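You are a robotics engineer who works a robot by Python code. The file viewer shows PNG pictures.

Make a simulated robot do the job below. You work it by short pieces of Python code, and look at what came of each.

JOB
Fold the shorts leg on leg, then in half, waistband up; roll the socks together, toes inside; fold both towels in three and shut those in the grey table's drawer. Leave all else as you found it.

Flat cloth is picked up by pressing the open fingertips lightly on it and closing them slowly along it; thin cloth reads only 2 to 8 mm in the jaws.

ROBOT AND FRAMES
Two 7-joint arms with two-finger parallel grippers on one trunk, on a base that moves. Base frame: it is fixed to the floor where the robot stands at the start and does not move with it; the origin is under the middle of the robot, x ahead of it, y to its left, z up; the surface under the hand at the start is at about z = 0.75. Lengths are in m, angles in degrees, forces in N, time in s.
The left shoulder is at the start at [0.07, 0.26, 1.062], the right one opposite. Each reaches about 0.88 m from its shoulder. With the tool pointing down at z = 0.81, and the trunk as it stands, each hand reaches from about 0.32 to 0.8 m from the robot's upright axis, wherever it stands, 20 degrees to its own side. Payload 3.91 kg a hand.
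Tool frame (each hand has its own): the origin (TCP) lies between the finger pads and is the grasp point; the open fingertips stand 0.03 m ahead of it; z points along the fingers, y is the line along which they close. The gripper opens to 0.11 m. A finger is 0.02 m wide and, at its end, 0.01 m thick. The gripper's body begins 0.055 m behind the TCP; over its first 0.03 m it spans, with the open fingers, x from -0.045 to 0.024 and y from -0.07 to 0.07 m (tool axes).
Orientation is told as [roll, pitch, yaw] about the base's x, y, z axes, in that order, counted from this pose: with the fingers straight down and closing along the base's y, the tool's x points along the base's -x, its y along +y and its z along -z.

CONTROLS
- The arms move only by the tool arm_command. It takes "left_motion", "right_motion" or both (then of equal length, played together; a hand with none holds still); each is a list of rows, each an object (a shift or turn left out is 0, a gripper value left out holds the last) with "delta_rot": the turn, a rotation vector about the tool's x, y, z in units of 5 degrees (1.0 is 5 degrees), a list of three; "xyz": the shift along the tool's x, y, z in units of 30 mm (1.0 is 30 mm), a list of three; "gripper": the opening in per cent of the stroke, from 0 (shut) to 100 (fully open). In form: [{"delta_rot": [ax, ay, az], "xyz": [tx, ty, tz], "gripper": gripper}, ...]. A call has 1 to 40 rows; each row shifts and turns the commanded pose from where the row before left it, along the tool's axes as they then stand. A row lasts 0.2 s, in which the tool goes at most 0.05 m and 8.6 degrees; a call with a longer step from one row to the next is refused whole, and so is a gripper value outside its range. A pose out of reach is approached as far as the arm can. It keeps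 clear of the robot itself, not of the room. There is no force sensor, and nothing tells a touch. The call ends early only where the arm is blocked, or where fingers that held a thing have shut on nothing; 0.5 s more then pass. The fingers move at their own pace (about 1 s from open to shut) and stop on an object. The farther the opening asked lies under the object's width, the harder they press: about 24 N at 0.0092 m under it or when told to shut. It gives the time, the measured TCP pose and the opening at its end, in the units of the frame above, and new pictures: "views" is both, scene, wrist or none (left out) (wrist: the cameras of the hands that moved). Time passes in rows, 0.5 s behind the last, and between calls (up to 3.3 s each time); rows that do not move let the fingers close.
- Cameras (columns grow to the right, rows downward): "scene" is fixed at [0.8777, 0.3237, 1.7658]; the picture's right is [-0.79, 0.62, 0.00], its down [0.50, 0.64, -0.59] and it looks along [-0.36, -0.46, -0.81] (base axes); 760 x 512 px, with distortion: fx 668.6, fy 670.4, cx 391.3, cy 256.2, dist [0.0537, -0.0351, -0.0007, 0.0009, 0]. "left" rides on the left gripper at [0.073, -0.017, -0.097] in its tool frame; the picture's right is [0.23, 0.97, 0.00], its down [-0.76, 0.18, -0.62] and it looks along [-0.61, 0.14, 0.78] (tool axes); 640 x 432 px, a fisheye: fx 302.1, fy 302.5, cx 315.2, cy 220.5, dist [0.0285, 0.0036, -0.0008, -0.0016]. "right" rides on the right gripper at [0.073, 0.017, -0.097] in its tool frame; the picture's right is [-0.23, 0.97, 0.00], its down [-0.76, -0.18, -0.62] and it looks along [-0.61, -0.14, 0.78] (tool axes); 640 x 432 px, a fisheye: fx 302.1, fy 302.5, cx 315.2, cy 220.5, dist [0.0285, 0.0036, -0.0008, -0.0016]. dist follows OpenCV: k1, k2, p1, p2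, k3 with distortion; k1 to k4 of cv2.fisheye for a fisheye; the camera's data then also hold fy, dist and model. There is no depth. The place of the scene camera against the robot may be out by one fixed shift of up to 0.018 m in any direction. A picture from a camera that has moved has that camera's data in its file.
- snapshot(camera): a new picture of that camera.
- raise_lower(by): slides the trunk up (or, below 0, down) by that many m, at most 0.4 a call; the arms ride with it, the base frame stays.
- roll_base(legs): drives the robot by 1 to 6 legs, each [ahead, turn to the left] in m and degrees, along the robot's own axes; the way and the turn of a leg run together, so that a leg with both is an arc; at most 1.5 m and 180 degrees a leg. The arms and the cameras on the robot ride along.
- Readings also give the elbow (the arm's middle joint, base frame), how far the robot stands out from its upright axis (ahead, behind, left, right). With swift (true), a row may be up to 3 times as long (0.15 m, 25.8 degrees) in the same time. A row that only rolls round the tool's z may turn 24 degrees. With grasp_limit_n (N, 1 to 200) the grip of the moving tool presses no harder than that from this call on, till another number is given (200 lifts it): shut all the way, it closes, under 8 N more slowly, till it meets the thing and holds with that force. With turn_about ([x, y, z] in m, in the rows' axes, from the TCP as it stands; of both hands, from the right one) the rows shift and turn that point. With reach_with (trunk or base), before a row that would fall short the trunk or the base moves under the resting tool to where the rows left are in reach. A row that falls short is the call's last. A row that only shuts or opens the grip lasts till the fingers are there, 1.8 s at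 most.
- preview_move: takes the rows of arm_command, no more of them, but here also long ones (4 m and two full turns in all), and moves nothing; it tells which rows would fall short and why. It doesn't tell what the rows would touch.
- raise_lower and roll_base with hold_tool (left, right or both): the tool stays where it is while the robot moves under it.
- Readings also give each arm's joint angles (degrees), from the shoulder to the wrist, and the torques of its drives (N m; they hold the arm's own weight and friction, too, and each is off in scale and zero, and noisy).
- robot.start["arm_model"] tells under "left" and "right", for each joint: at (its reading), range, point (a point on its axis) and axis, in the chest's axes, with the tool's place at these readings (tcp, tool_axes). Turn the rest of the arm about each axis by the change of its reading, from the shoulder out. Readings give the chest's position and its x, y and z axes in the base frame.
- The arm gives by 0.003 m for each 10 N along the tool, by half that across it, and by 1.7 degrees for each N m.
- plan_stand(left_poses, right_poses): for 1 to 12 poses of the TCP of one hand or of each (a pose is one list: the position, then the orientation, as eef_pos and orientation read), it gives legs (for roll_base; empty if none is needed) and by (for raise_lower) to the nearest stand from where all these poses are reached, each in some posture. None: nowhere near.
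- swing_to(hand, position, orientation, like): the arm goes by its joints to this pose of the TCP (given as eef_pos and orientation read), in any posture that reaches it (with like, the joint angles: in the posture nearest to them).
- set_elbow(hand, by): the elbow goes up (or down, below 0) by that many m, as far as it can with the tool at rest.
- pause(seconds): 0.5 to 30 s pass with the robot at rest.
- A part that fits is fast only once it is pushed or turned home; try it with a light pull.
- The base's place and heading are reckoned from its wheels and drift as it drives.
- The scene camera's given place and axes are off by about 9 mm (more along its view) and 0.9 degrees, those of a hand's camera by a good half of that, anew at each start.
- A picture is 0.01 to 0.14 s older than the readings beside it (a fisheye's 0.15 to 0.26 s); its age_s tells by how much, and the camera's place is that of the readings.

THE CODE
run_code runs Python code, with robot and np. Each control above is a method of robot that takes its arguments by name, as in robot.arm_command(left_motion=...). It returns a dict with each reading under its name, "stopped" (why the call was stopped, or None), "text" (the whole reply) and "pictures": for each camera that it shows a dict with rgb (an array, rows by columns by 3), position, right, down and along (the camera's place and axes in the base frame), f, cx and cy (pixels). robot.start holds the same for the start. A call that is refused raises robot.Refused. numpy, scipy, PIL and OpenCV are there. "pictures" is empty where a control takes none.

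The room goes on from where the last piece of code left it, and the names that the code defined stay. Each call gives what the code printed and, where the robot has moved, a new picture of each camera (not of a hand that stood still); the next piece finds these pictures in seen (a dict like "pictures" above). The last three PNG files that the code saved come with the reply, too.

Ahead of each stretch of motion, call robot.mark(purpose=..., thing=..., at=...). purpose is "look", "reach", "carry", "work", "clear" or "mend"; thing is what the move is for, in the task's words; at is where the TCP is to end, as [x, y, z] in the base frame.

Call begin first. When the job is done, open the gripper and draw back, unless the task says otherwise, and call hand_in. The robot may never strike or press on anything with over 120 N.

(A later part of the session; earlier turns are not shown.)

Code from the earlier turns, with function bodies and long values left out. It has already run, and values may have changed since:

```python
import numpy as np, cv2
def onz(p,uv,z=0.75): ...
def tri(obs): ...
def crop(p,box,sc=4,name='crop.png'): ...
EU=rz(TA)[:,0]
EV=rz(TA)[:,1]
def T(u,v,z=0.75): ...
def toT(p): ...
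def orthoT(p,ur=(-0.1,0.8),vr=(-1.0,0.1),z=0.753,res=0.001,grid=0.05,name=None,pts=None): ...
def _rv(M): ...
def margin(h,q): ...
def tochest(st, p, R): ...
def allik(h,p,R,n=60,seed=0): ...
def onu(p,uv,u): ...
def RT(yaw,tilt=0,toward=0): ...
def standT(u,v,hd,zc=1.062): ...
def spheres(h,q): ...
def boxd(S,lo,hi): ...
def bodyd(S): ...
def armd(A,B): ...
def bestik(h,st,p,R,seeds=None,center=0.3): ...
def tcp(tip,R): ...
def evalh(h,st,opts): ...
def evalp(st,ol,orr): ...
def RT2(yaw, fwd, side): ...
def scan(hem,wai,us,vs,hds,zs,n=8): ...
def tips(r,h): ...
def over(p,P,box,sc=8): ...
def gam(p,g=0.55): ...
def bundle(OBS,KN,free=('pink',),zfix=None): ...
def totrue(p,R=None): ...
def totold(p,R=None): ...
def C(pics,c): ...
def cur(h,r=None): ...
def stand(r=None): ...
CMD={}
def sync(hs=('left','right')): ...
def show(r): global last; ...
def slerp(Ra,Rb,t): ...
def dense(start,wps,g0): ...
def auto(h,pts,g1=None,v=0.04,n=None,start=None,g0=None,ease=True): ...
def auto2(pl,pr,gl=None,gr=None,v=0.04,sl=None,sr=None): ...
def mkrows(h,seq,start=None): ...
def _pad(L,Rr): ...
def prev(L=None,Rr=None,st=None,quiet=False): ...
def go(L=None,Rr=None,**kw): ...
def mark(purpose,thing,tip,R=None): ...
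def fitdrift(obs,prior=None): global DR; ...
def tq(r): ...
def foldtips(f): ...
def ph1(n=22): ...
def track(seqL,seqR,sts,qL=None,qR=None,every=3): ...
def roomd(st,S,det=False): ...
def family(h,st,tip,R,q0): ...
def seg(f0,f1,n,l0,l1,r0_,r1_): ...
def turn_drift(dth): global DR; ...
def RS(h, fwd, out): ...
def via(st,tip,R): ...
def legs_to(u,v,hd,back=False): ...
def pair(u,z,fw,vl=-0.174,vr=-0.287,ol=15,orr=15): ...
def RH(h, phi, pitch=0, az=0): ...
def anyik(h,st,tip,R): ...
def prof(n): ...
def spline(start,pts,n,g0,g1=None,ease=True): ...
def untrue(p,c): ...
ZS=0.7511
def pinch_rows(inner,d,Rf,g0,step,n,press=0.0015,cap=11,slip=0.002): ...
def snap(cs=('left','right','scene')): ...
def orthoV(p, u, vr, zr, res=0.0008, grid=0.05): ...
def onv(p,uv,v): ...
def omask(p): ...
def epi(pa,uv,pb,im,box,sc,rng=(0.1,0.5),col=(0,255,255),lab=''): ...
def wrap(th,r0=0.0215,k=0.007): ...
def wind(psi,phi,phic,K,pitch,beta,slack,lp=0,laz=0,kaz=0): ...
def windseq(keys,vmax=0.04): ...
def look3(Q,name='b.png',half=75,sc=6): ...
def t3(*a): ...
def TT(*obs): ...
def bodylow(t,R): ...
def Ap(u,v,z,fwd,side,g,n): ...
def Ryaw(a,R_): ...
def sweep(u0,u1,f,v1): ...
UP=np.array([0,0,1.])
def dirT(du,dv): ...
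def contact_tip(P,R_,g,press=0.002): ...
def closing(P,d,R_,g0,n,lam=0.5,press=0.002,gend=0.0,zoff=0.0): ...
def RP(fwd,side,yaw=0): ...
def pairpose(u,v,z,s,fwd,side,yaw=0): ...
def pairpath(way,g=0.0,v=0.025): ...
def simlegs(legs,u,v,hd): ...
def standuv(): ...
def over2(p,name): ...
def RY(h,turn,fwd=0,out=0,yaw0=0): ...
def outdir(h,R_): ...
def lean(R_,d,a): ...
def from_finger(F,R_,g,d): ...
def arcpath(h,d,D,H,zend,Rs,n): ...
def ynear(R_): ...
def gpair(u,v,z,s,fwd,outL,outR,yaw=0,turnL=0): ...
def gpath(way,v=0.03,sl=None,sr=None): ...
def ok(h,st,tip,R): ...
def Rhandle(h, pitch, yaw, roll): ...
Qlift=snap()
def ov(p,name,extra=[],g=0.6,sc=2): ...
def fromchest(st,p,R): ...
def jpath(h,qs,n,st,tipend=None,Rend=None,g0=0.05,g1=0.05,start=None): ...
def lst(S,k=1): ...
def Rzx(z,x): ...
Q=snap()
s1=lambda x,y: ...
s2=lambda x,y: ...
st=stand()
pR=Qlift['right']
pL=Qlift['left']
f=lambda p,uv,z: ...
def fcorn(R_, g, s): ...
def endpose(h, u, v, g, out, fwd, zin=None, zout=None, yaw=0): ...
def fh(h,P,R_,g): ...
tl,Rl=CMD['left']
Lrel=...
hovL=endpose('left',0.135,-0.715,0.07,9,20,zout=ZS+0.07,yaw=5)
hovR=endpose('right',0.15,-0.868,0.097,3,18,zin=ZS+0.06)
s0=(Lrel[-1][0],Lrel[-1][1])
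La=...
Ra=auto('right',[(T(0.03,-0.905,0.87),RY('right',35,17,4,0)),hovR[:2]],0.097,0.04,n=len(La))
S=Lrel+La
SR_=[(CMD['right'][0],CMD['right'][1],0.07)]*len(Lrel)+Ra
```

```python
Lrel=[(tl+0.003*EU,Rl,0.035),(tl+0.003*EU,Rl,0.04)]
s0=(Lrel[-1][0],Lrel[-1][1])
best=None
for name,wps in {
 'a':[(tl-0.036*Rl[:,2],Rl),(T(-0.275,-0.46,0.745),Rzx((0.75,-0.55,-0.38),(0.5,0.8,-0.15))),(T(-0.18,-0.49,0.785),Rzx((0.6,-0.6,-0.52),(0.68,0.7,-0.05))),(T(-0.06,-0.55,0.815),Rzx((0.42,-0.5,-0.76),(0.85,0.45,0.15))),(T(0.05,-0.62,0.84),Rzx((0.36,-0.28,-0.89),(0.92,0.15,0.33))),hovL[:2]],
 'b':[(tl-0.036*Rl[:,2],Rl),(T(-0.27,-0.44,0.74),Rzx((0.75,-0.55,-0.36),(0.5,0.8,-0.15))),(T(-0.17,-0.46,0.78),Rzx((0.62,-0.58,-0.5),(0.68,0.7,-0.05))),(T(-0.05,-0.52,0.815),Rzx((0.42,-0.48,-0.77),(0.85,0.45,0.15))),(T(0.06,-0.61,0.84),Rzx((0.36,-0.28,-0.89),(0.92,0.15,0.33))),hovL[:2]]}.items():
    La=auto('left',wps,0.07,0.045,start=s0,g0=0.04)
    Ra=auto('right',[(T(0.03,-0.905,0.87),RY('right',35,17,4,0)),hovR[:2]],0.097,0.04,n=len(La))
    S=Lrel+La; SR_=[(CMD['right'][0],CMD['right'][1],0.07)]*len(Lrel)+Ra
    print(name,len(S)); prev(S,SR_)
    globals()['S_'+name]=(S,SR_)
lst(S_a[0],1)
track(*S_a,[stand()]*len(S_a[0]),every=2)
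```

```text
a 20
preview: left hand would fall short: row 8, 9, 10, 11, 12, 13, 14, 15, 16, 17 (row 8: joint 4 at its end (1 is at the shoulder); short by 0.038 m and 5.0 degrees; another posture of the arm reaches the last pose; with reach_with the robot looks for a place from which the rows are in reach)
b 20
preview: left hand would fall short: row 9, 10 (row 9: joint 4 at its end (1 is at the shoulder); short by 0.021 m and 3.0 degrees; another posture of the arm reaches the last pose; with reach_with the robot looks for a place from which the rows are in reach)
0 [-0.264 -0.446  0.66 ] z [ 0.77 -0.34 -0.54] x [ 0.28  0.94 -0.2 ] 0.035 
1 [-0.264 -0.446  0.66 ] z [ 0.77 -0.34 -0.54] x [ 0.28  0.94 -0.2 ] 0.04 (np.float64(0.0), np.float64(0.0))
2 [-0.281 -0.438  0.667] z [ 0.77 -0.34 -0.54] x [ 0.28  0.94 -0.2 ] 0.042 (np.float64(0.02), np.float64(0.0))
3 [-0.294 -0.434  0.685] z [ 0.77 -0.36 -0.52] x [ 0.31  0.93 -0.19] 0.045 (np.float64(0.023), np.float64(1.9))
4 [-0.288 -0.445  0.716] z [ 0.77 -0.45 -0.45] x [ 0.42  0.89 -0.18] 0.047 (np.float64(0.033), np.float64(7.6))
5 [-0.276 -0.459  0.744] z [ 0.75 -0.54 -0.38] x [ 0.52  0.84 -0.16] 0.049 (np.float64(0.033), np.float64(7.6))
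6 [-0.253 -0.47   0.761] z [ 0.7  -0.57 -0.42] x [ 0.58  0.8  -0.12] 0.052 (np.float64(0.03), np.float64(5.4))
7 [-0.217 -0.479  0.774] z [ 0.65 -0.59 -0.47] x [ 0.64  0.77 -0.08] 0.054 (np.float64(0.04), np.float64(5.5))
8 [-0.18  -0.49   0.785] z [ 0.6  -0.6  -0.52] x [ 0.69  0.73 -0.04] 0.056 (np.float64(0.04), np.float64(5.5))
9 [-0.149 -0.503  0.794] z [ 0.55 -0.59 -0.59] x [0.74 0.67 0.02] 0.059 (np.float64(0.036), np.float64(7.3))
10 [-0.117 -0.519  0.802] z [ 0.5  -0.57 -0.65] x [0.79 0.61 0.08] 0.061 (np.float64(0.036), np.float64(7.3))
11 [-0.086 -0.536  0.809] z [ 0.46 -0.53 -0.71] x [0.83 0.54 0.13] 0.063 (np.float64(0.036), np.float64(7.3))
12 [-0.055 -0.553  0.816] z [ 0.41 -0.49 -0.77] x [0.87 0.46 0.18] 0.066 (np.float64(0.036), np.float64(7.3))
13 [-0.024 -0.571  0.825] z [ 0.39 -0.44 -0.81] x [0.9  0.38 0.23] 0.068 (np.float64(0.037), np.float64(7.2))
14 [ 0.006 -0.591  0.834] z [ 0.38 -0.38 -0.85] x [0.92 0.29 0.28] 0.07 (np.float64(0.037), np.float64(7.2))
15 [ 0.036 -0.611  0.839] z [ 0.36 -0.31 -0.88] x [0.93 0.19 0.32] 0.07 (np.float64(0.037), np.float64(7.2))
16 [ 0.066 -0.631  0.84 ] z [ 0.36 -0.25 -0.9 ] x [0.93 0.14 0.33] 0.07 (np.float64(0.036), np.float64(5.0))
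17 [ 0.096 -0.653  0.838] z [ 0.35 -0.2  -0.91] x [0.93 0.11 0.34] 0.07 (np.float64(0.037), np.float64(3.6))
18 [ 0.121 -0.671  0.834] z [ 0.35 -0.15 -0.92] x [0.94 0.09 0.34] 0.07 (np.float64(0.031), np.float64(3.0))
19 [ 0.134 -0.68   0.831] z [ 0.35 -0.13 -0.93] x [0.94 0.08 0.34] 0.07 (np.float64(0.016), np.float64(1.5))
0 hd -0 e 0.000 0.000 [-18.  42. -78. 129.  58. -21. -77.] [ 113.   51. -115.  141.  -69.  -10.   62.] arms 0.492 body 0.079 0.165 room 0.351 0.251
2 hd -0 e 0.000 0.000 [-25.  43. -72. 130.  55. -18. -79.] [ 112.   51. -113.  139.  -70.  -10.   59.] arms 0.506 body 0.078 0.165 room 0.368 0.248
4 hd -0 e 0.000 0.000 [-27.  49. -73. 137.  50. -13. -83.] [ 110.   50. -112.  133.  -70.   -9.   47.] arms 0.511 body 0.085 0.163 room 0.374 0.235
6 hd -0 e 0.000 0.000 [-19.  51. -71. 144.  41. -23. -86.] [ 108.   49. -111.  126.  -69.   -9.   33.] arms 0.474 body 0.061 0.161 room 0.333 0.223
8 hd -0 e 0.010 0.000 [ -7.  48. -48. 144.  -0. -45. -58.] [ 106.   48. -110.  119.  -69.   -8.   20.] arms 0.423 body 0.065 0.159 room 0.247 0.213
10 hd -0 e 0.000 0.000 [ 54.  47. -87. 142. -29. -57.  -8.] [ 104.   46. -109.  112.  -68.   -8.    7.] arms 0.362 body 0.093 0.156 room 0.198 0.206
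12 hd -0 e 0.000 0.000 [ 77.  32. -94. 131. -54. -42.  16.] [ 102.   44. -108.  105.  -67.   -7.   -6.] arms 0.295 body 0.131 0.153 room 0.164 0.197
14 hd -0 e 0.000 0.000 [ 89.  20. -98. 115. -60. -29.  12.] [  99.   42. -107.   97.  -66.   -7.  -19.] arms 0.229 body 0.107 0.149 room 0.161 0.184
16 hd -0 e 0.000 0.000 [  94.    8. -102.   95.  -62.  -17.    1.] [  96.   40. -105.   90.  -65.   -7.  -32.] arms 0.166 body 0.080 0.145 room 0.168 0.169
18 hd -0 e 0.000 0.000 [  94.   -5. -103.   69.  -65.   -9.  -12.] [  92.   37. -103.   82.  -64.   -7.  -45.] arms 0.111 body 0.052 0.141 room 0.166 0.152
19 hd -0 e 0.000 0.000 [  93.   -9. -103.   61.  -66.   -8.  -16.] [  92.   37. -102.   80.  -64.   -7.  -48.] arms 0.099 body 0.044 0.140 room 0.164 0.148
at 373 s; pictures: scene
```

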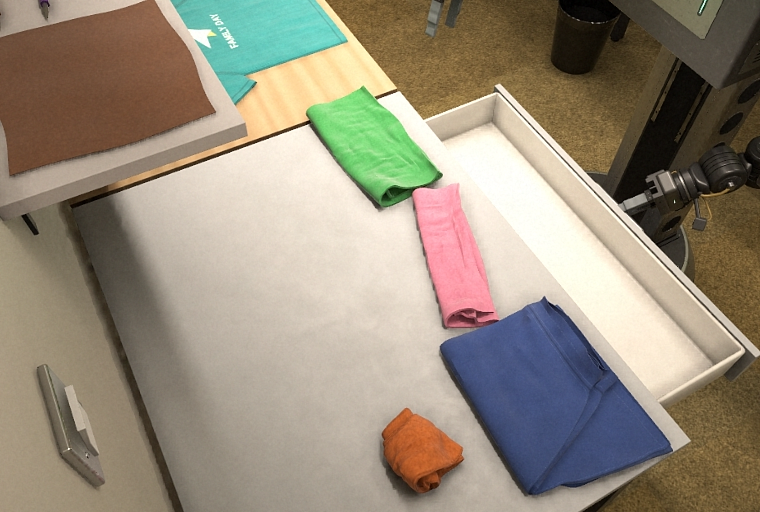

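```python
def gpts(t_,R_,g,h):
    P=[]
    for x in (-0.045,0.024):
        for y in np.linspace(-0.07,0.07,5):
            for z in (-0.085,-0.115): P.append((x,y,z))
    for s in (-1,1):
        for x in (-0.01,0.01):
            for z,th in ((0,0.01),(-0.03,0.016),(-0.06,0.02)):
                P+= [(x,s*g/2,z),(x,s*(g/2+th),z)]
    cy=-0.017 if h=='left' else 0.017
    for dx in (-0.022,0.022):
        for dy in (-0.022,0.022):
            for dz in (-0.02,0.012): P.append((0.073+dx,cy+dy,-0.127+dz))
    for z in (-0.15,-0.19,-0.23):
        for a in range(8): P.append((0.05*np.cos(a*np.pi/4),0.05*np.sin(a*np.pi/4),z))
    W=t_+np.array(P)@R_.T
    return np.column_stack([(W-T(0,0,0))@EU,(W-T(0,0,0))@EV,W[:,2]])
def bd(P,lo,hi):
    d=np.maximum(np.maximum(np.array(lo)-P,P-np.array(hi)),0); return np.linalg.norm(d,axis=1).min()
DO=0.242
def clear(S,h,do=None):
    do=DO if do is None else do
    out=[]
    for t_,R_,g in S:
        P=gpts(t_,R_,g,h)
        out.append((bd(P,(0.009-do,-0.845,0.617),(0.033-do,-0.053,0.721)),bd(P,(-0.004,-2,0.722),(0.72,0.008,ZS)),bd(P,(0.02-do,-0.83,0.617),(0.3,-0.82,0.715)),bd(P,(-0.036-do,-0.535,0.663),(0.009-do,-0.362,0.677))))
    print('clear front/table/rwall/handle'); print(np.round(np.array(out).T*1000).astype(int))
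wps=[(tl-0.036*Rl[:,2]+0.01*EV,Rl),(T(-0.27,-0.41,0.735),Rzx((0.78,-0.52,-0.33),(0.5,0.8,-0.15))),(T(-0.16,-0.425,0.778),Rzx((0.65,-0.56,-0.48),(0.68,0.7,-0.05))),(T(-0.04,-0.50,0.815),Rzx((0.43,-0.47,-0.77),(0.85,0.45,0.15))),(T(0.065,-0.605,0.84),Rzx((0.36,-0.28,-0.89),(0.92,0.15,0.33))),hovL[:2]]
La=auto('left',wps,0.07,0.045,start=s0,g0=0.04)
Ra=auto('right',[(T(0.03,-0.905,0.87),RY('right',35,17,4,0)),hovR[:2]],0.097,0.04,n=len(La))
S=Lrel+La; SR_=[(CMD['right'][0],CMD['right'][1],0.07)]*len(Lrel)+Ra
print(len(S)); prev(S,SR_); clear(S,'left'); clear(SR_,'right')
```

```text
21
preview: every row is in reach
clear front/table/rwall/handle
[[ 12  11  26  41  38  41  21   7  24  48  66  87 117 148 178 209 239 265 288 306 314]
 [245 243 257 270 264 251 229 194 159 133 112  85  63  51  53  61  69  72  73  71  70]
 [366 366 378 392 399 404 404 399 391 380 363 342 319 298 276 253 230 207 183 163 152]
 [  0   0   5  22  19  21  37  52  74  92 111 137 167 197 227 257 287 312 335 355 365]]
clear front/table/rwall/handle
[[176 176 179 186 196 206 216 228 239 252 264 277 287 296 306 313 320 326 329 331 331]
 [148 148 146 143 140 132 125 118 113 107 104 102  99  94  89  84  78  71  64  58  55]
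 [171 171 172 173 174 174 175 173 171 168 166 162 157 152 145 138 129 121 112 104 101]
 [430 430 432 438 446 452 457 462 466 470 473 475 476 478 480 481 483 485 487 489 490]]
at 373 s; pictures: scene
```

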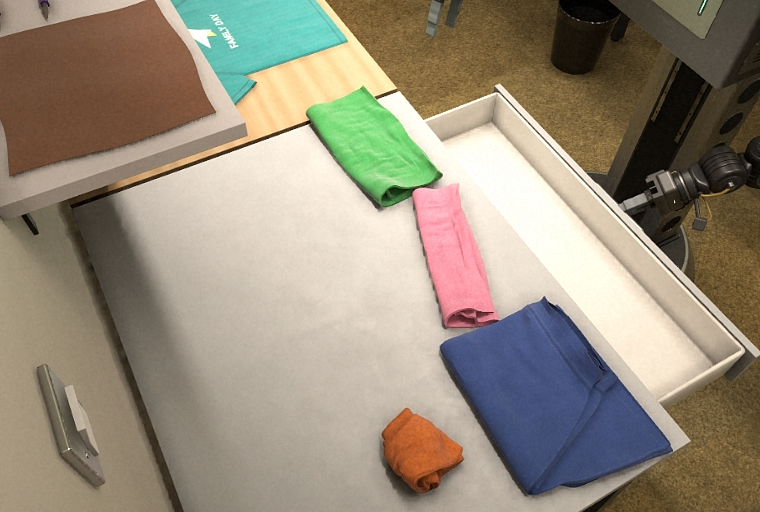

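```python
wps=[(tl-0.036*Rl[:,2]+0.01*EV,Rl),(T(-0.275,-0.40,0.748),Rzx((0.79,-0.53,-0.27),(0.5,0.8,-0.15))),(T(-0.16,-0.41,0.795),Rzx((0.67,-0.57,-0.43),(0.68,0.7,-0.05))),(T(-0.035,-0.495,0.828),Rzx((0.44,-0.48,-0.75),(0.85,0.45,0.15))),(T(0.065,-0.605,0.845),Rzx((0.36,-0.28,-0.89),(0.92,0.15,0.33))),hovL[:2]]
La=auto('left',wps,0.07,0.045,start=s0,g0=0.04)
Ra=auto('right',[(T(0.03,-0.905,0.87),RY('right',35,17,4,0)),hovR[:2]],0.097,0.04,n=len(La))
S=Lrel+La; SR_=[(CMD['right'][0],CMD['right'][1],0.07)]*len(Lrel)+Ra
print(len(S)); prev(S,SR_); clear(S,'left')
```

```text
22
preview: every row is in reach
clear front/table/rwall/handle
[[ 12  11  26  41  42  50  39  18  28  48  66  82 104 132 160 188 217 244 269 290 306 314]
 [245 243 257 270 268 261 250 222 186 156 132 106  83  66  59  61  68  74  77  76  72  70]
 [366 366 377 393 405 415 418 416 414 408 396 376 352 328 305 281 256 232 209 184 163 152]
 [  0   0   5  21  22  27  43  59  75  93 109 129 154 182 210 237 265 292 316 337 356 365]]
at 373 s; pictures: scene
```

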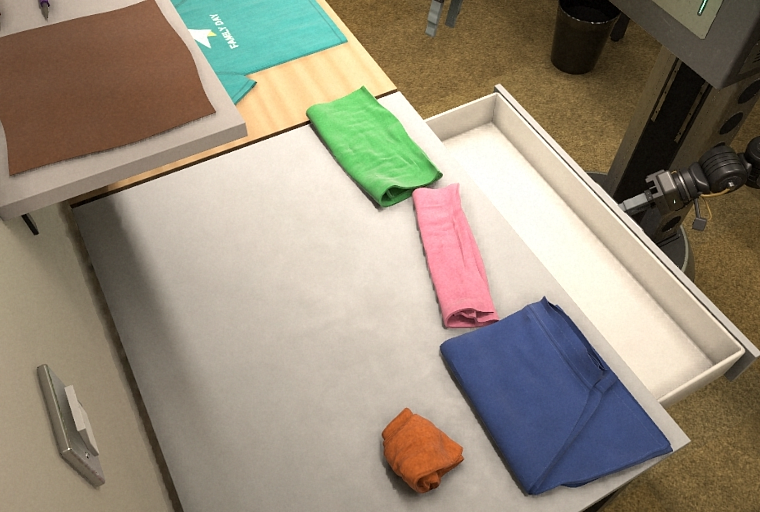

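```python
mark('clear',"grey table's drawer handle",Lrel[-1][0],Rl)
r=go([(tl+0.003*EU,Rl,0.04)],None)
if not r['stopped']:
    mark('reach','green towel',hovR[0],hovR[1])
    r=go(La,Ra)
Q=snap()
```

```text
t 373.8 stopped None | standT [-0.512 -0.606  1.135] -0.3
  left tip [-0.264 -0.446  0.659] err [-0.3 -0.1 -0.8] 0.1 rpyT [  57.  -11. -107.] gap 0.0398 q [-12, 43, -88, 128, 65, -21, -76]
  right tip [-0.091 -0.898  0.88 ] err [-0.5  0.2  0.2] 0.1 rpyT [-16.   2. 114.] gap 0.0686 q [118, 49, -122, 140, -64, -11, 62]
t 378.4 stopped None | standT [-0.512 -0.606  1.136] -0.3
  left tip [ 0.134 -0.681  0.831] err [-0.4 -0.3  0.2] 0.1 rpyT [   9.   20. -175.] gap 0.0697 q [90, -8, -96, 60, -70, -13, -19]
  right tip [ 0.151 -0.917  0.812] err [-0.1 -0.2  0.8] 0.2 rpyT [ -3.  18. 180.] gap 0.0966 q [102, 33, -124, 83, -50, 1, -39]
at 378 s; pictures: scene, right, left
```

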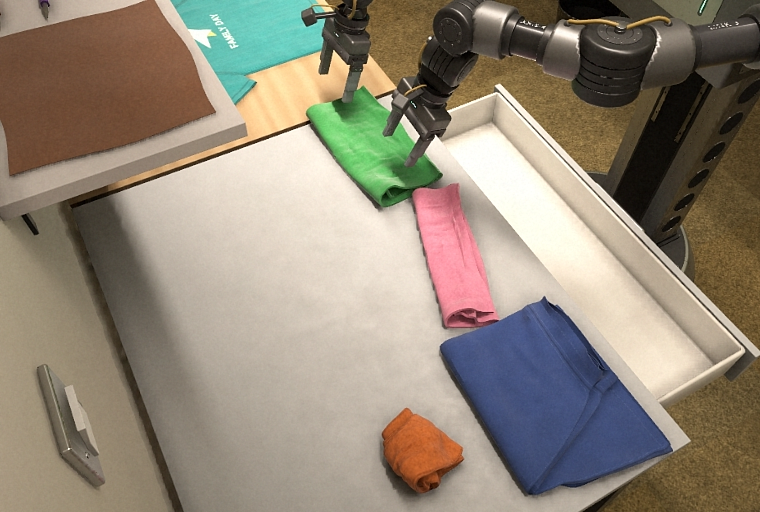

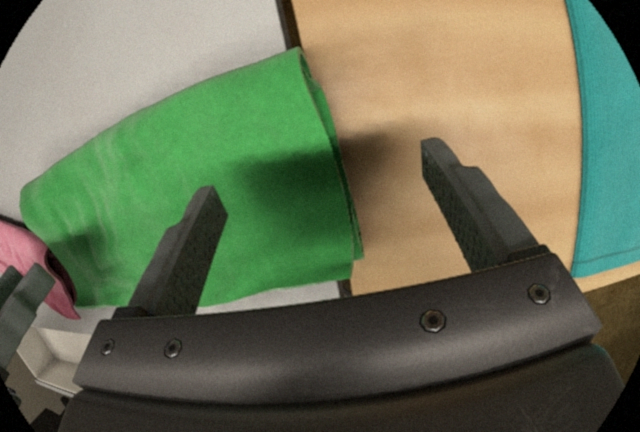

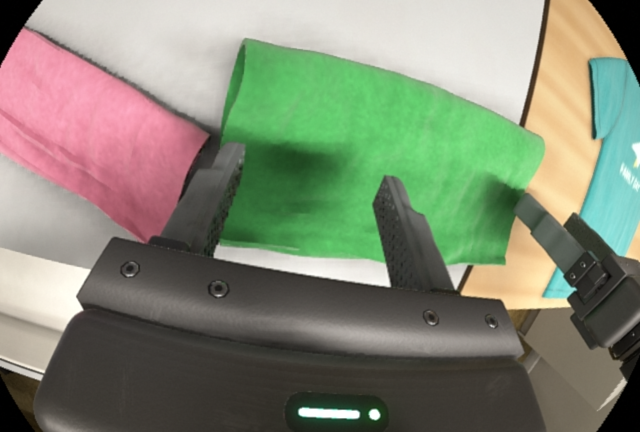

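```python
orthoT(Q['right'],(0.0,0.3),(-1.05,-0.65),0.753,0.0004,0.02,'/tmp/h1.png')
orthoT(Q['left'],(0.0,0.3),(-0.9,-0.45),0.757,0.0004,0.02,'/tmp/h2.png')
print([np.round(toT(np.ravel(onz(Q['right'],uv,ZS))),4) for uv in [(277,0),(291,0),(337,283),(349,283)]])
```

```text
[array([ 0.259, -0.906,  0.751]), array([ 0.256, -0.915,  0.751]), array([ 0.056, -0.904,  0.751]), array([ 0.055, -0.913,  0.751])]
at 378 s; pictures: h1.png, h2.png
```

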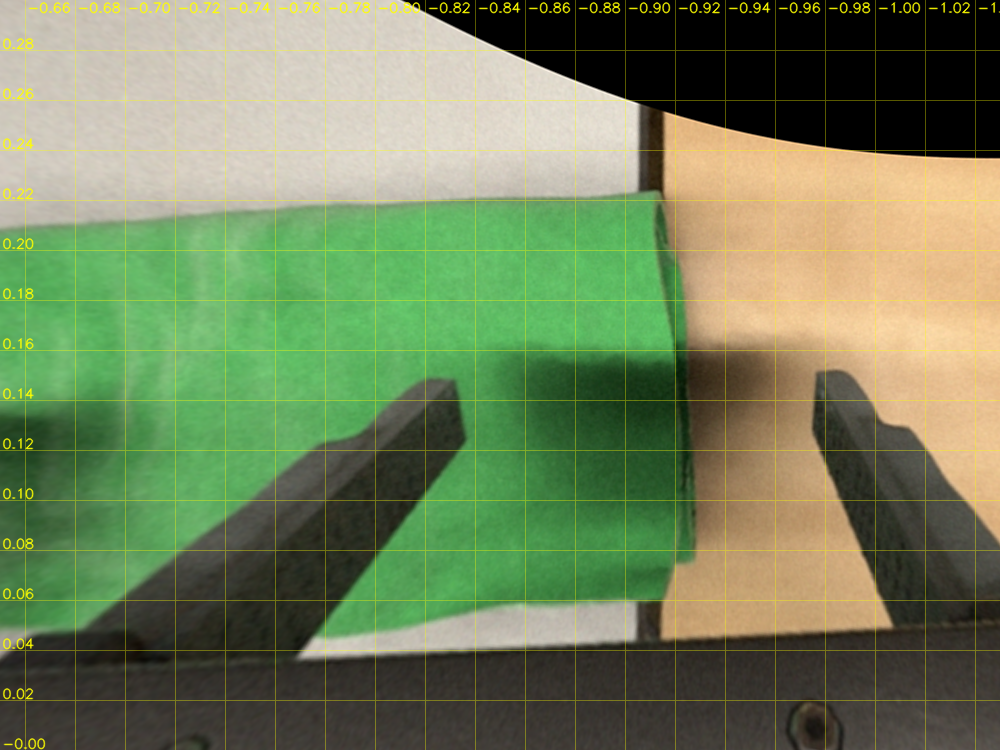

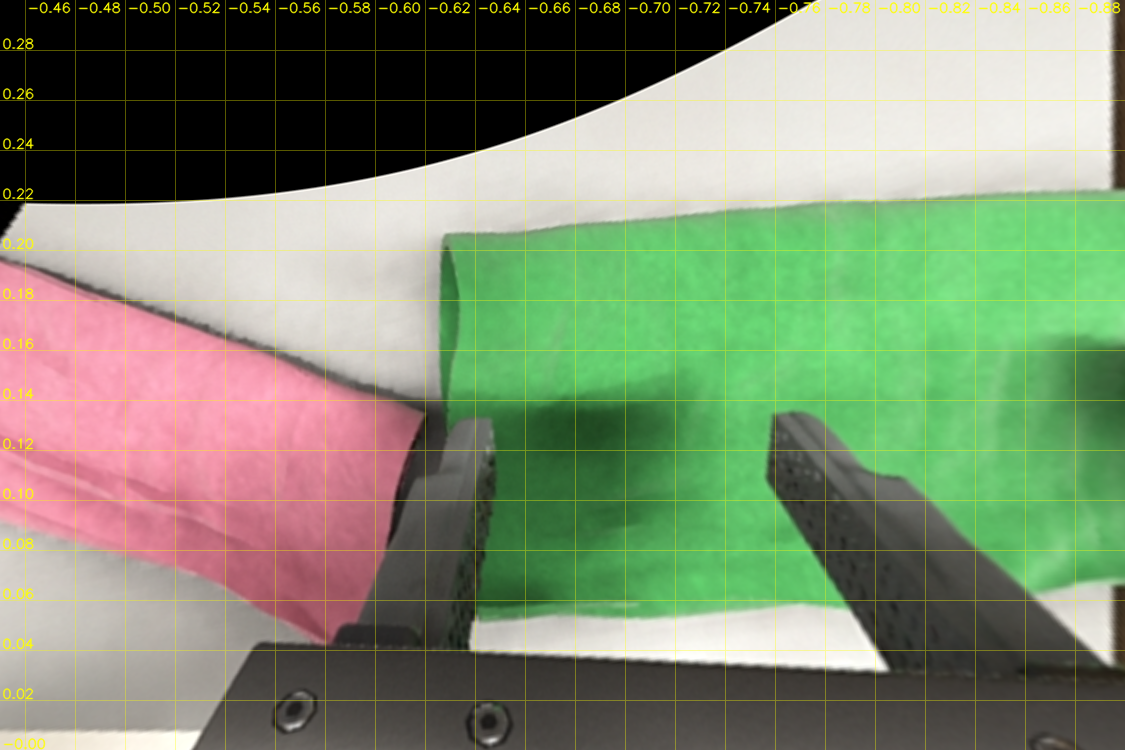

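```python
p0=endpose('right',0.15,-0.868,0.097,3,18,zin=ZS+0.009)
Rd=auto('right',[p0[:2]],0.097,0.018)
print(len(Rd)); prev(None,Rd)
mark('reach','green towel',p0[0],p0[1])
r=go(None,Rd); tq(r)
print(fh('right',*cur('right')[:2],0.097)-ZS)
Q=snap()
```

```text
4
preview: every row is in reach
t 379.6 stopped None | standT [-0.512 -0.606  1.136] -0.3
  left tip [ 0.133 -0.68   0.831] err [-0.5  0.1  0.2] 0.2 rpyT [   9.   20. -175.] gap 0.0697 q [90, -8, -96, 60, -70, -13, -19]
  right tip [ 0.151 -0.917  0.762] err [-0.  -0.3  1.4] 0.3 rpyT [ -3.  18. 180.] gap 0.0966 q [96, 32, -124, 80, -46, -2, -41]
  tq L [23.32, -0.72, 7.91, -1.36, 0.45, -0.27, 0.24] R [21.46, 0.48, 7.2, -1.33, 0.29, -0.27, -0.14]
[0.01  0.005]
at 380 s; pictures: scene, right
```

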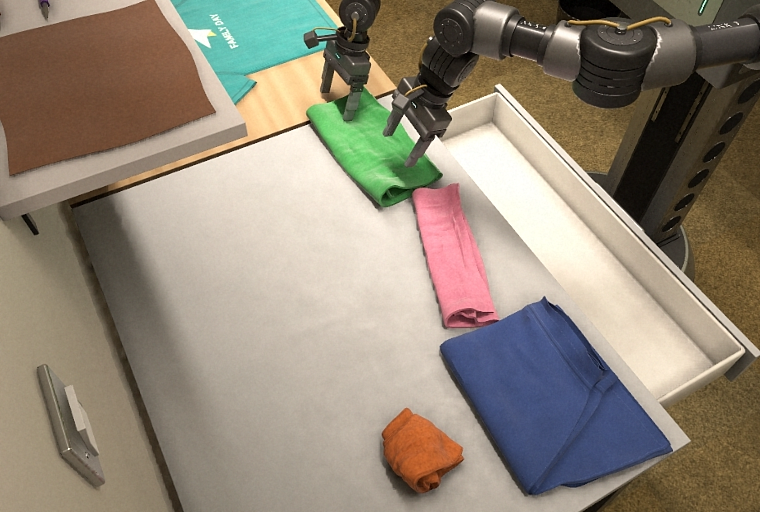

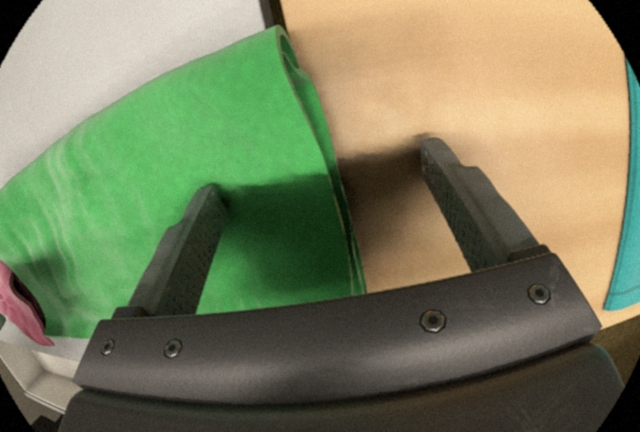

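```python
Rd=[]
n=6
for i in range(1,n+1):
    s=i/n; g=0.097-0.037*s
    o=np.degrees(np.arcsin(0.007/(g+0.01)))
    Rd.append(endpose('right',0.15,-0.868-0.037*s,g,o,18,zin=ZS+0.0082))
Rd=[endpose('right',0.15,-0.868,0.097,3.5,18,zin=ZS+0.0082)]+Rd
prev(None,Rd)
mark('work','green towel',Rd[-1][0],Rd[-1][1])
r=go(None,Rd); tq(r)
print(fh('right',*cur('right')[:2],0.06)-ZS)
Q=snap()
orthoT(Q['left'],(0.0,0.3),(-1.0,-0.5),0.757,0.0004,0.02,'/tmp/h2.png')
```

```text
preview: every row is in reach
t 381.4 stopped None | standT [-0.512 -0.606  1.136] -0.3
  left tip [ 0.133 -0.68   0.831] err [-0.5  0.2  0.1] 0.2 rpyT [   9.   20. -175.] gap 0.0697 q [90, -8, -96, 60, -70, -13, -19]
  right tip [ 0.151 -0.934  0.761] err [-0.2  0.7  1.3] 0.2 rpyT [  -6.   18. -180.] gap 0.0605 q [96, 35, -124, 79, -43, 1, -45]
  tq L [23.84, -0.82, 7.77, -1.46, 0.44, -0.23, 0.25] R [21.66, 0.98, 6.56, -1.83, 0.19, -0.13, -0.14]
[0.009 0.003]
at 381 s; pictures: scene, right, h2.png
```

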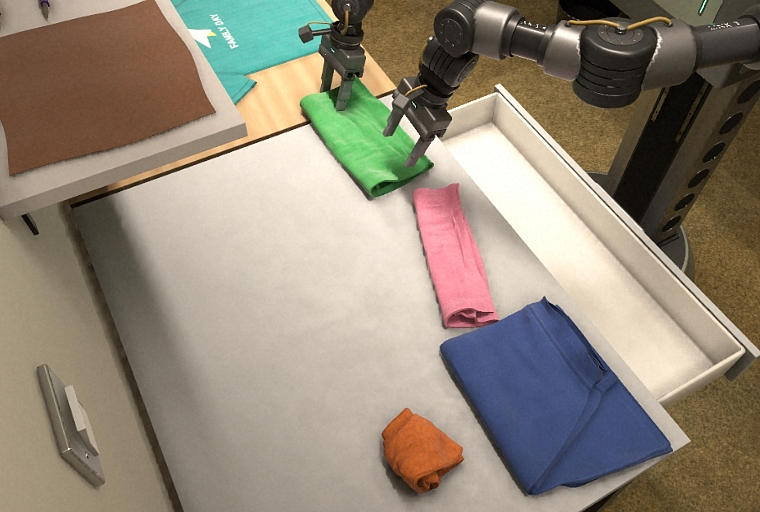

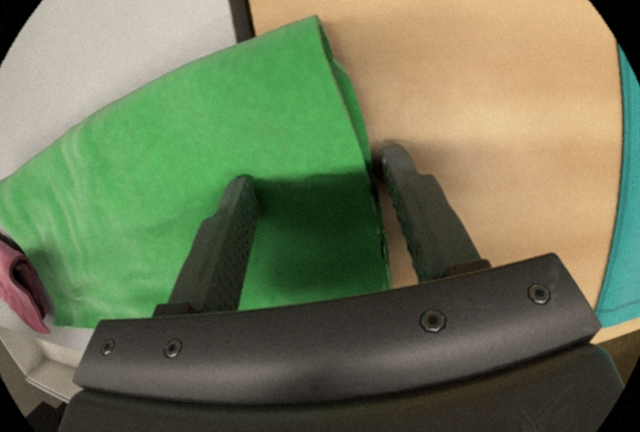

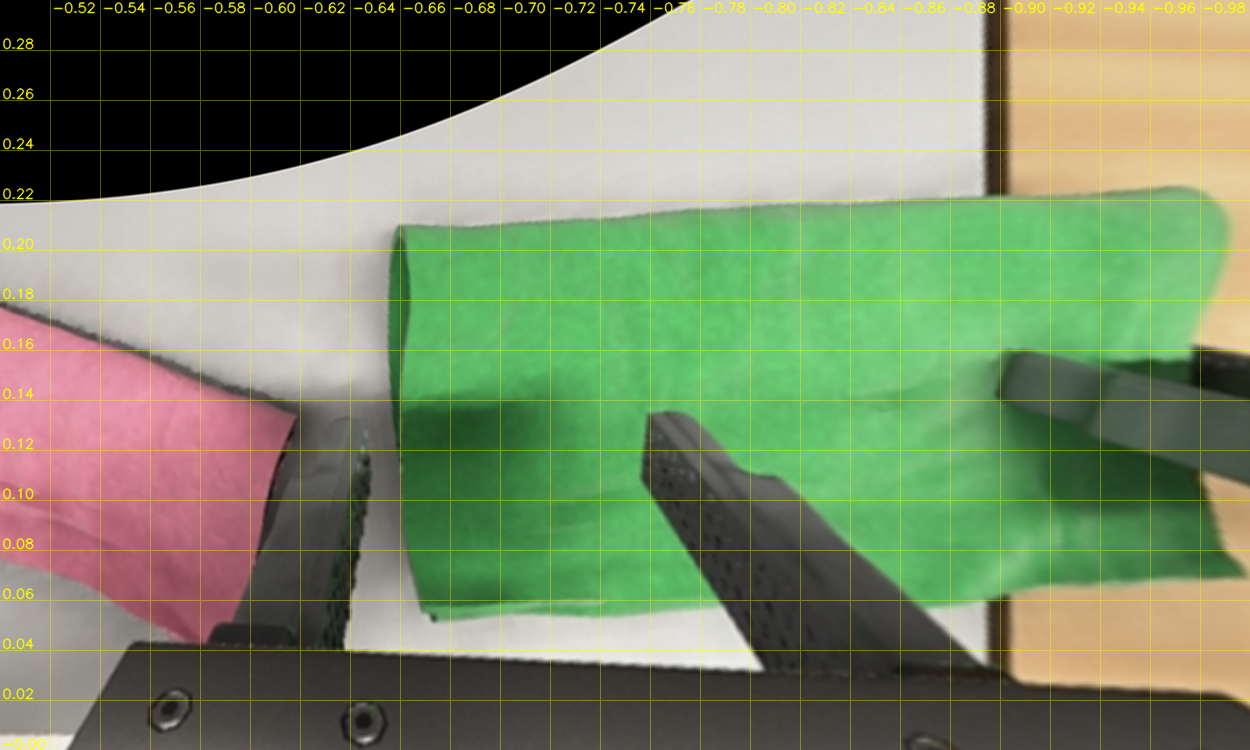

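```python
def endclose(h,u,v,g0,n,fwd,dh,z0,press=0.0012,gend=0.018,yaw=0,cap=14,slip=0.0):
    S=[]
    for i in range(0,n+1):
        g=g0+(gend-g0)*i/n
        o=min(cap,np.degrees(np.arcsin(dh/(g+0.01))))
        o_=Ryaw(yaw,np.eye(3))@(EV if h=='left' else -EV)
        sh=slip*i/n
        P_,R_,_=endpose(h,u+sh*(o_@EU),v+sh*(o_@EV),g,o,fwd,zin=z0+dh-press,yaw=yaw)
        S.append((P_,R_,g))
    return S
cl=endclose('left',0.137,-0.715,0.068,10,20,0.0085,ZS,yaw=5,slip=0.002)
cr=endclose('right',0.15,-0.905,0.06,10,18,0.0085,ZS,slip=0.002)
print([fh('left',*x)-ZS for x in cl[::3]])
Ld=auto('left',[cl[0][:2]],0.068,0.02)
Rd=[(CMD['right'][0],CMD['right'][1],0.06)]*(len(Ld)-1)+[cr[0]]
prev(Ld+cl[1:],Rd+cr[1:])
mark('reach','green towel',cl[0][0],cl[0][1])
r=go(Ld,Rd); tq(r)
Q=snap()
```

```text
[array([ 0.007, -0.001]), array([ 0.007, -0.001]), array([ 0.007, -0.001]), array([ 0.007, -0.   ])]
preview: every row is in reach
t 383.0 stopped None | standT [-0.512 -0.606  1.136] -0.3
  left tip [ 0.135 -0.681  0.759] err [-0.8  0.4  0.8] 0.3 rpyT [   7.   20. -175.] gap 0.0697 q [83, -12, -101, 51, -64, -15, -24]
  right tip [ 0.151 -0.934  0.76 ] err [-0.5  0.5  1.6] 0.3 rpyT [  -7.   18. -180.] gap 0.0605 q [95, 36, -124, 79, -42, 2, -46]
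  tq L [22.1, -1.69, 6.57, -1.4, 0.39, -0.07, 0.16] R [20.28, 0.52, 6.69, -1.01, 0.19, -0.09, -0.12]
at 383 s; pictures: scene, left
```

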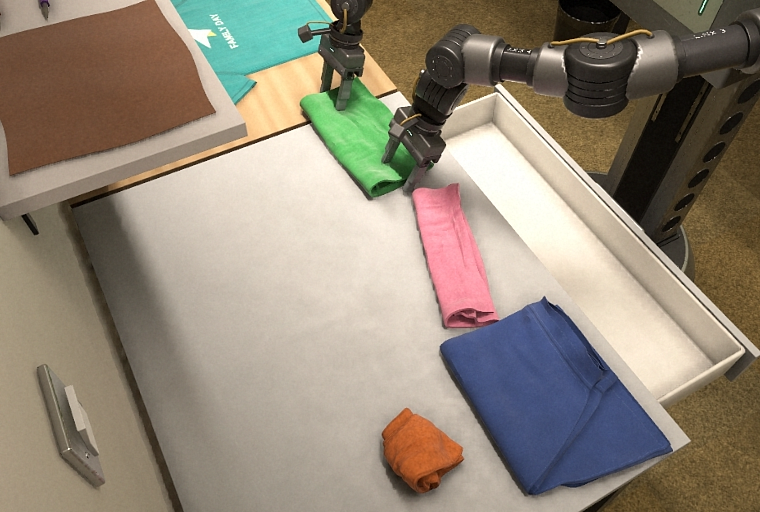

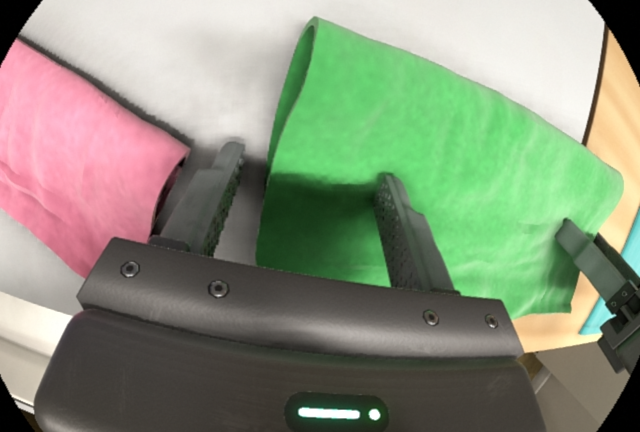

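```python
cl=endclose('left',0.137,-0.715,0.068,10,20,0.0082,ZS,press=0.002,yaw=5,slip=0.002)
cr=endclose('right',0.15,-0.905,0.06,10,18,0.0082,ZS,press=0.0018,slip=0.002)
Lc=cl[1:]+[(cl[-1][0],cl[-1][1],0.0)]; Rc=cr[1:]+[(cr[-1][0],cr[-1][1],0.0)]
mark('work','green towel',cl[-1][0],cl[-1][1])
r=go(Lc,Rc); tq(r)
Q=snap()
```

```text
t 386.8 stopped None | standT [-0.512 -0.606  1.136] -0.3
  left tip [ 0.136 -0.704  0.761] err [-1.   0.2  2.5] 0.4 rpyT [  14.   20. -175.] gap 0.0112 q [82, -8, -100, 55, -58, -15, -26]
  right tip [ 0.15  -0.915  0.761] err [-0.4  0.9  2.3] 0.3 rpyT [ -14.   18. -180.] gap 0.0099 q [94, 38, -122, 78, -39, 7, -48]
  tq L [20.37, -1.12, 6.35, -0.71, -0.06, -0.08, 0.23] R [20.08, 1.06, 6.42, -1.82, 0.38, -0.24, -0.08]
at 387 s; pictures: scene, right, left
```

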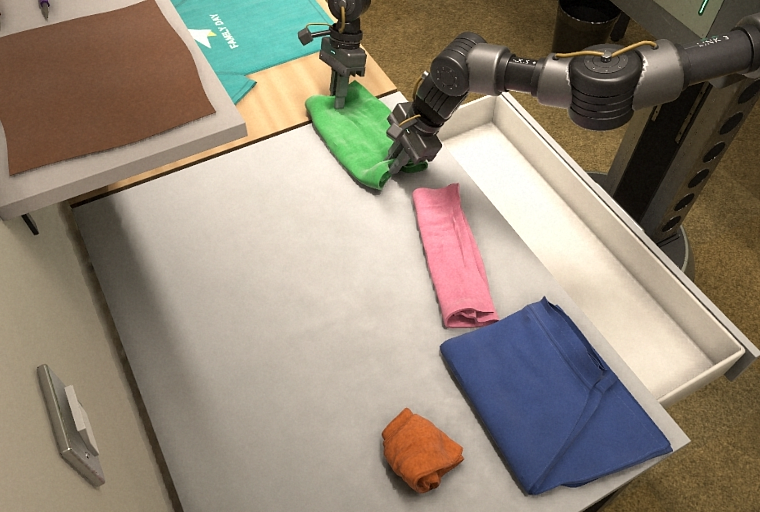

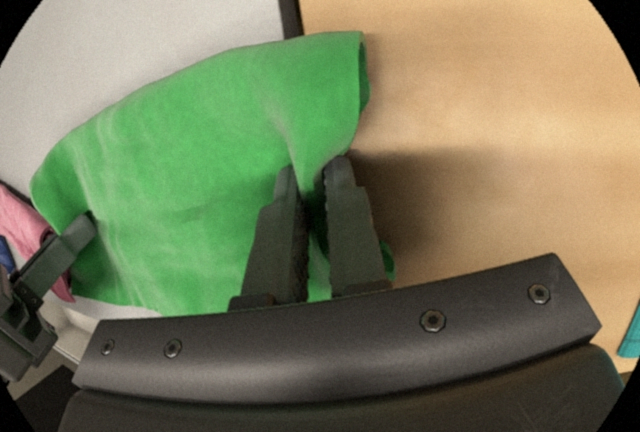

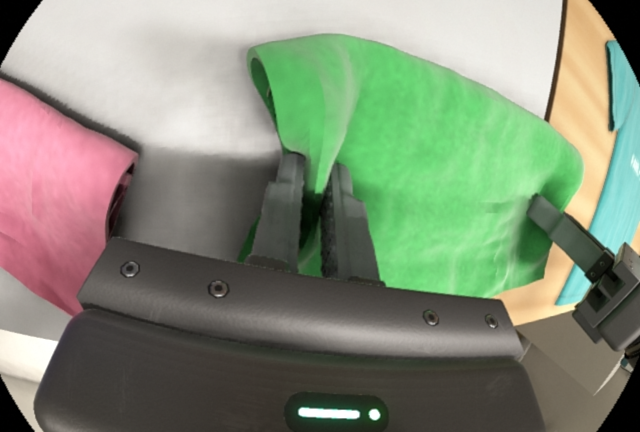

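```python
tl,Rl=CMD['left']; tr,Rr_=CMD['right']
L,Rr=auto2([(tl+0.02*UP,Rl),(tl+0.055*UP-0.01*EU+0.004*EV,Rl)],[(tr+0.02*UP,Rr_),(tr+0.055*UP-0.01*EU+0.006*EV,Rr_)],0.0,0.0,0.014)
print(len(L)); prev(L,Rr)
mark('carry','green towel',T(-0.11,-0.52,0.64),Rl)
r=go(L,Rr)
Q=snap()
crop(Q['scene'],(280,30,470,220),6,'/tmp/h1.png')
```

```text
6
preview: every row is in reach
t 388.5 stopped None | standT [-0.512 -0.606  1.136] -0.3
  left tip [ 0.127 -0.7    0.814] err [-0.1  0.2  0.2] 0.1 rpyT [  14.   20. -175.] gap 0.0103 q [87, -6, -96, 63, -64, -15, -20]
  right tip [ 0.141 -0.91   0.814] err [0.2 0.1 0.8] 0.2 rpyT [ -14.   18. -180.] gap 0.0099 q [100, 40, -120, 85, -44, 6, -45]
at 389 s; pictures: scene, right, left, h1.png
```

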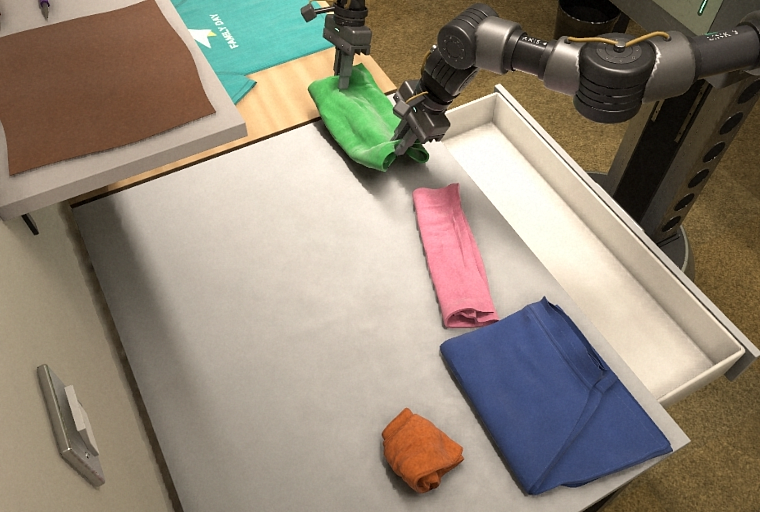

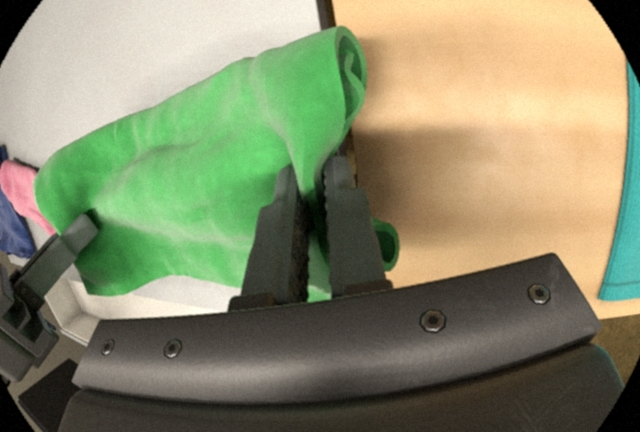

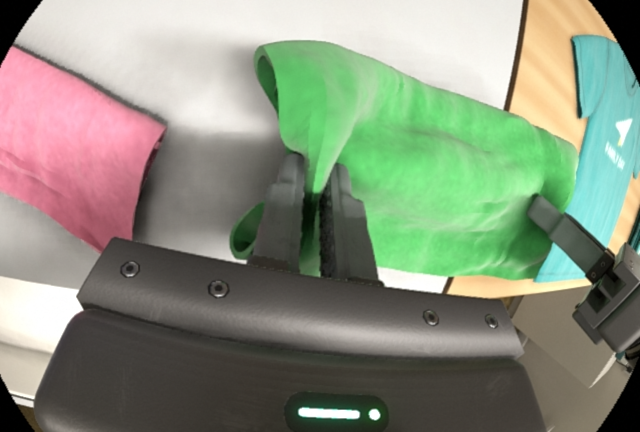

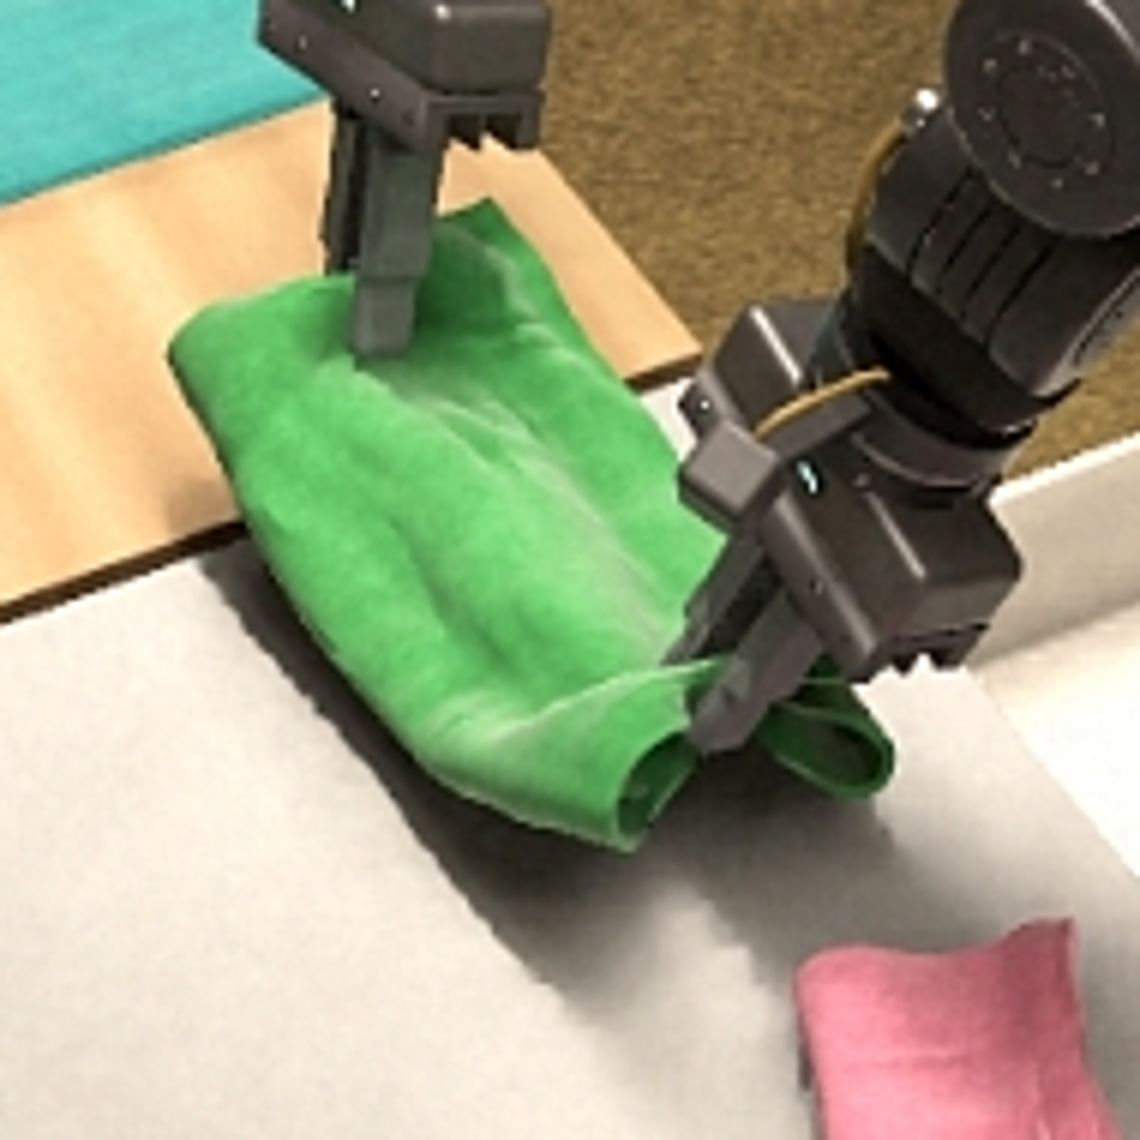

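```python
ZF=0.629
def pp(u,vr,z,fl,fr,ol,orr,sep=0.200,yl=1,yr=-3):
    return endpose('left',u,vr+sep,0.01,ol,fl,zin=z,yaw=yl)[:2],endpose('right',u,vr,0.01,orr,fr,zin=z,yaw=yr)[:2]
W=[pp(0.06,-0.86,0.84,18,16,14,12,yl=3,yr=-1),pp(-0.06,-0.765,0.83,14,12,13,7),pp(-0.102,-0.73,0.775,12,10,12,3),pp(-0.102,-0.728,0.70,12,10,10,0),pp(-0.099,-0.728,ZF+0.016,12,10,9,-1)]
L,Rr=auto2([w[0] for w in W],[w[1] for w in W],0.0,0.0,0.028)
print(len(L)); prev(L,Rr); clear(L,'left'); clear(Rr,'right')
print(np.round([np.linalg.norm(a[0]-b[0]) for a,b in zip(L,Rr)],3))
track(L,Rr,[stand()]*len(L),every=3)
```

```text
21
preview: every row is in reach
clear front/table/rwall/handle
[[294 287 278 269 257 244 231 219 208 192 178 161 138 118 106  96  76  60  50  48  46]
 [ 61  70  79  85  85  85  84  84  86  88  92  94  94  93  89  88  88  76  55  39  32]
 [153 166 181 194 205 216 228 240 252 264 274 282 289 289 280 269 259 251 245 242 240]
 [346 338 329 318 306 292 280 268 257 240 225 208 185 163 149 137 126 108  93  83  80]]
clear front/table/rwall/handle
[[322 313 302 291 277 263 247 229 212 196 181 166 143 121 108 100  89  70  55  48  47]
 [ 61  70  78  84  86  86  85  85  87  88  92  95  96  95  91  88  88  82  60  42  33]
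 [121 124 127 129 128 125 122 120 119 119 120 119 113 103  93  83  77  64  43  28  24]
 [489 477 463 448 431 412 393 373 354 336 320 302 276 250 229 211 192 176 164 156 153]]
[0.211 0.212 0.213 0.214 0.215 0.216 0.216 0.215 0.215 0.214 0.213 0.213 0.212 0.211 0.21  0.21  0.21  0.21  0.21  0.21  0.21 ]
0 hd -0 e 0.000 0.000 [ 88.  -6. -96.  66. -65. -15. -18.] [  94.   43. -107.   86.  -54.    2.  -48.] arms 0.104 body 0.051 0.151 room 0.149 0.150
3 hd -0 e 0.000 0.000 [  95.    2. -101.   87.  -64.  -12.   -5.] [ 93.  45. -99. 101. -63.  -5. -36.] arms 0.106 body 0.067 0.155 room 0.173 0.175
6 hd -0 e 0.000 0.000 [  98.    8. -105.  104.  -63.  -14.    6.] [  97.   42. -104.  115.  -65.  -10.  -19.] arms 0.103 body 0.080 0.149 room 0.177 0.179
9 hd -0 e 0.000 0.000 [ 100.   13. -108.  119.  -63.  -17.   14.] [ 101.   33. -109.  125.  -66.  -13.    1.] arms 0.095 body 0.092 0.133 room 0.186 0.187
12 hd -0 e 0.000 0.000 [  97.   16. -111.  129.  -63.  -22.   18.] [ 101.   21. -114.  131.  -66.  -17.   18.] arms 0.086 body 0.100 0.109 room 0.183 0.187
15 hd -0 e 0.000 0.000 [  87.   17. -112.  126.  -64.  -30.   13.] [  93.   14. -118.  125.  -67.  -23.   21.] arms 0.075 body 0.102 0.096 room 0.144 0.145
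18 hd -0 e 0.000 0.000 [  75.   18. -110.  116.  -64.  -37.    3.] [  82.   13. -118.  115.  -68.  -30.   14.] arms 0.067 body 0.101 0.092 room 0.106 0.103
20 hd -0 e 0.000 0.000 [  69.   19. -107.  112.  -64.  -39.   -4.] [  76.   14. -117.  110.  -69.  -32.    9.] arms 0.065 body 0.100 0.091 room 0.096 0.091
at 389 s; pictures: scene
```

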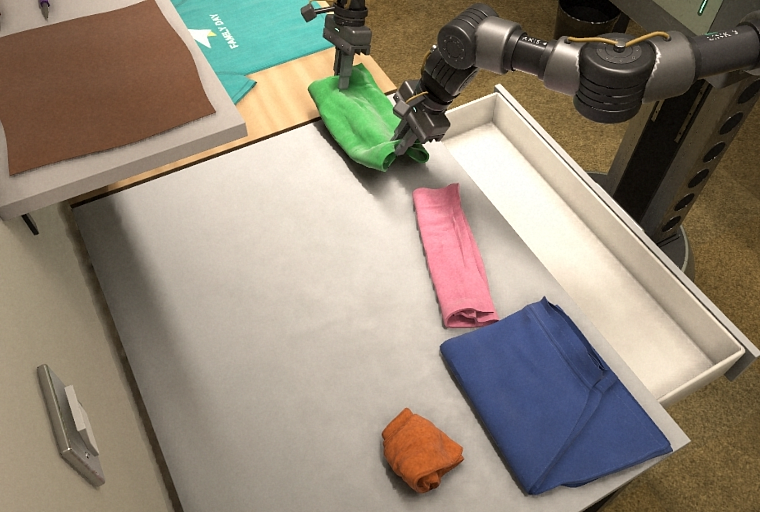

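```python
def fixsep(L,Rr,s):
    L2=[];R2=[]
    for a,b in zip(L,Rr):
        m=(a[0]+b[0])/2; d=a[0]-b[0]; d=d/np.linalg.norm(d)*s/2
        L2.append((m+d,a[1],a[2])); R2.append((m-d,b[1],b[2]))
    return L2,R2
L,Rr=fixsep(L,Rr,0.2095)
prev(L,Rr)
mark('carry','green towel',L[-1][0],L[-1][1])
r=go(L,Rr); tq(r)
Q=snap()
```

```text
preview: every row is in reach
t 393.4 stopped None | standT [-0.512 -0.606  1.136] -0.3
  left tip [-0.099 -0.523  0.646] err [-0.3  0.   0.1] 0.3 rpyT [   9.   12. -179.] gap 0.0103 q [72, 18, -112, 112, -60, -38, -2]
  right tip [-0.1   -0.732  0.647] err [-0.3  0.5  0.2] 0.1 rpyT [  1.  10. 177.] gap 0.009 q [82, 10, -126, 111, -60, -29, 12]
  tq L [17.25, -0.14, 7.14, 1.39, 0.1, -0.21, 0.23] R [17.75, 0.17, 5.91, 1.37, -0.5, -0.01, -0.02]
at 394 s; pictures: scene, right, left
```

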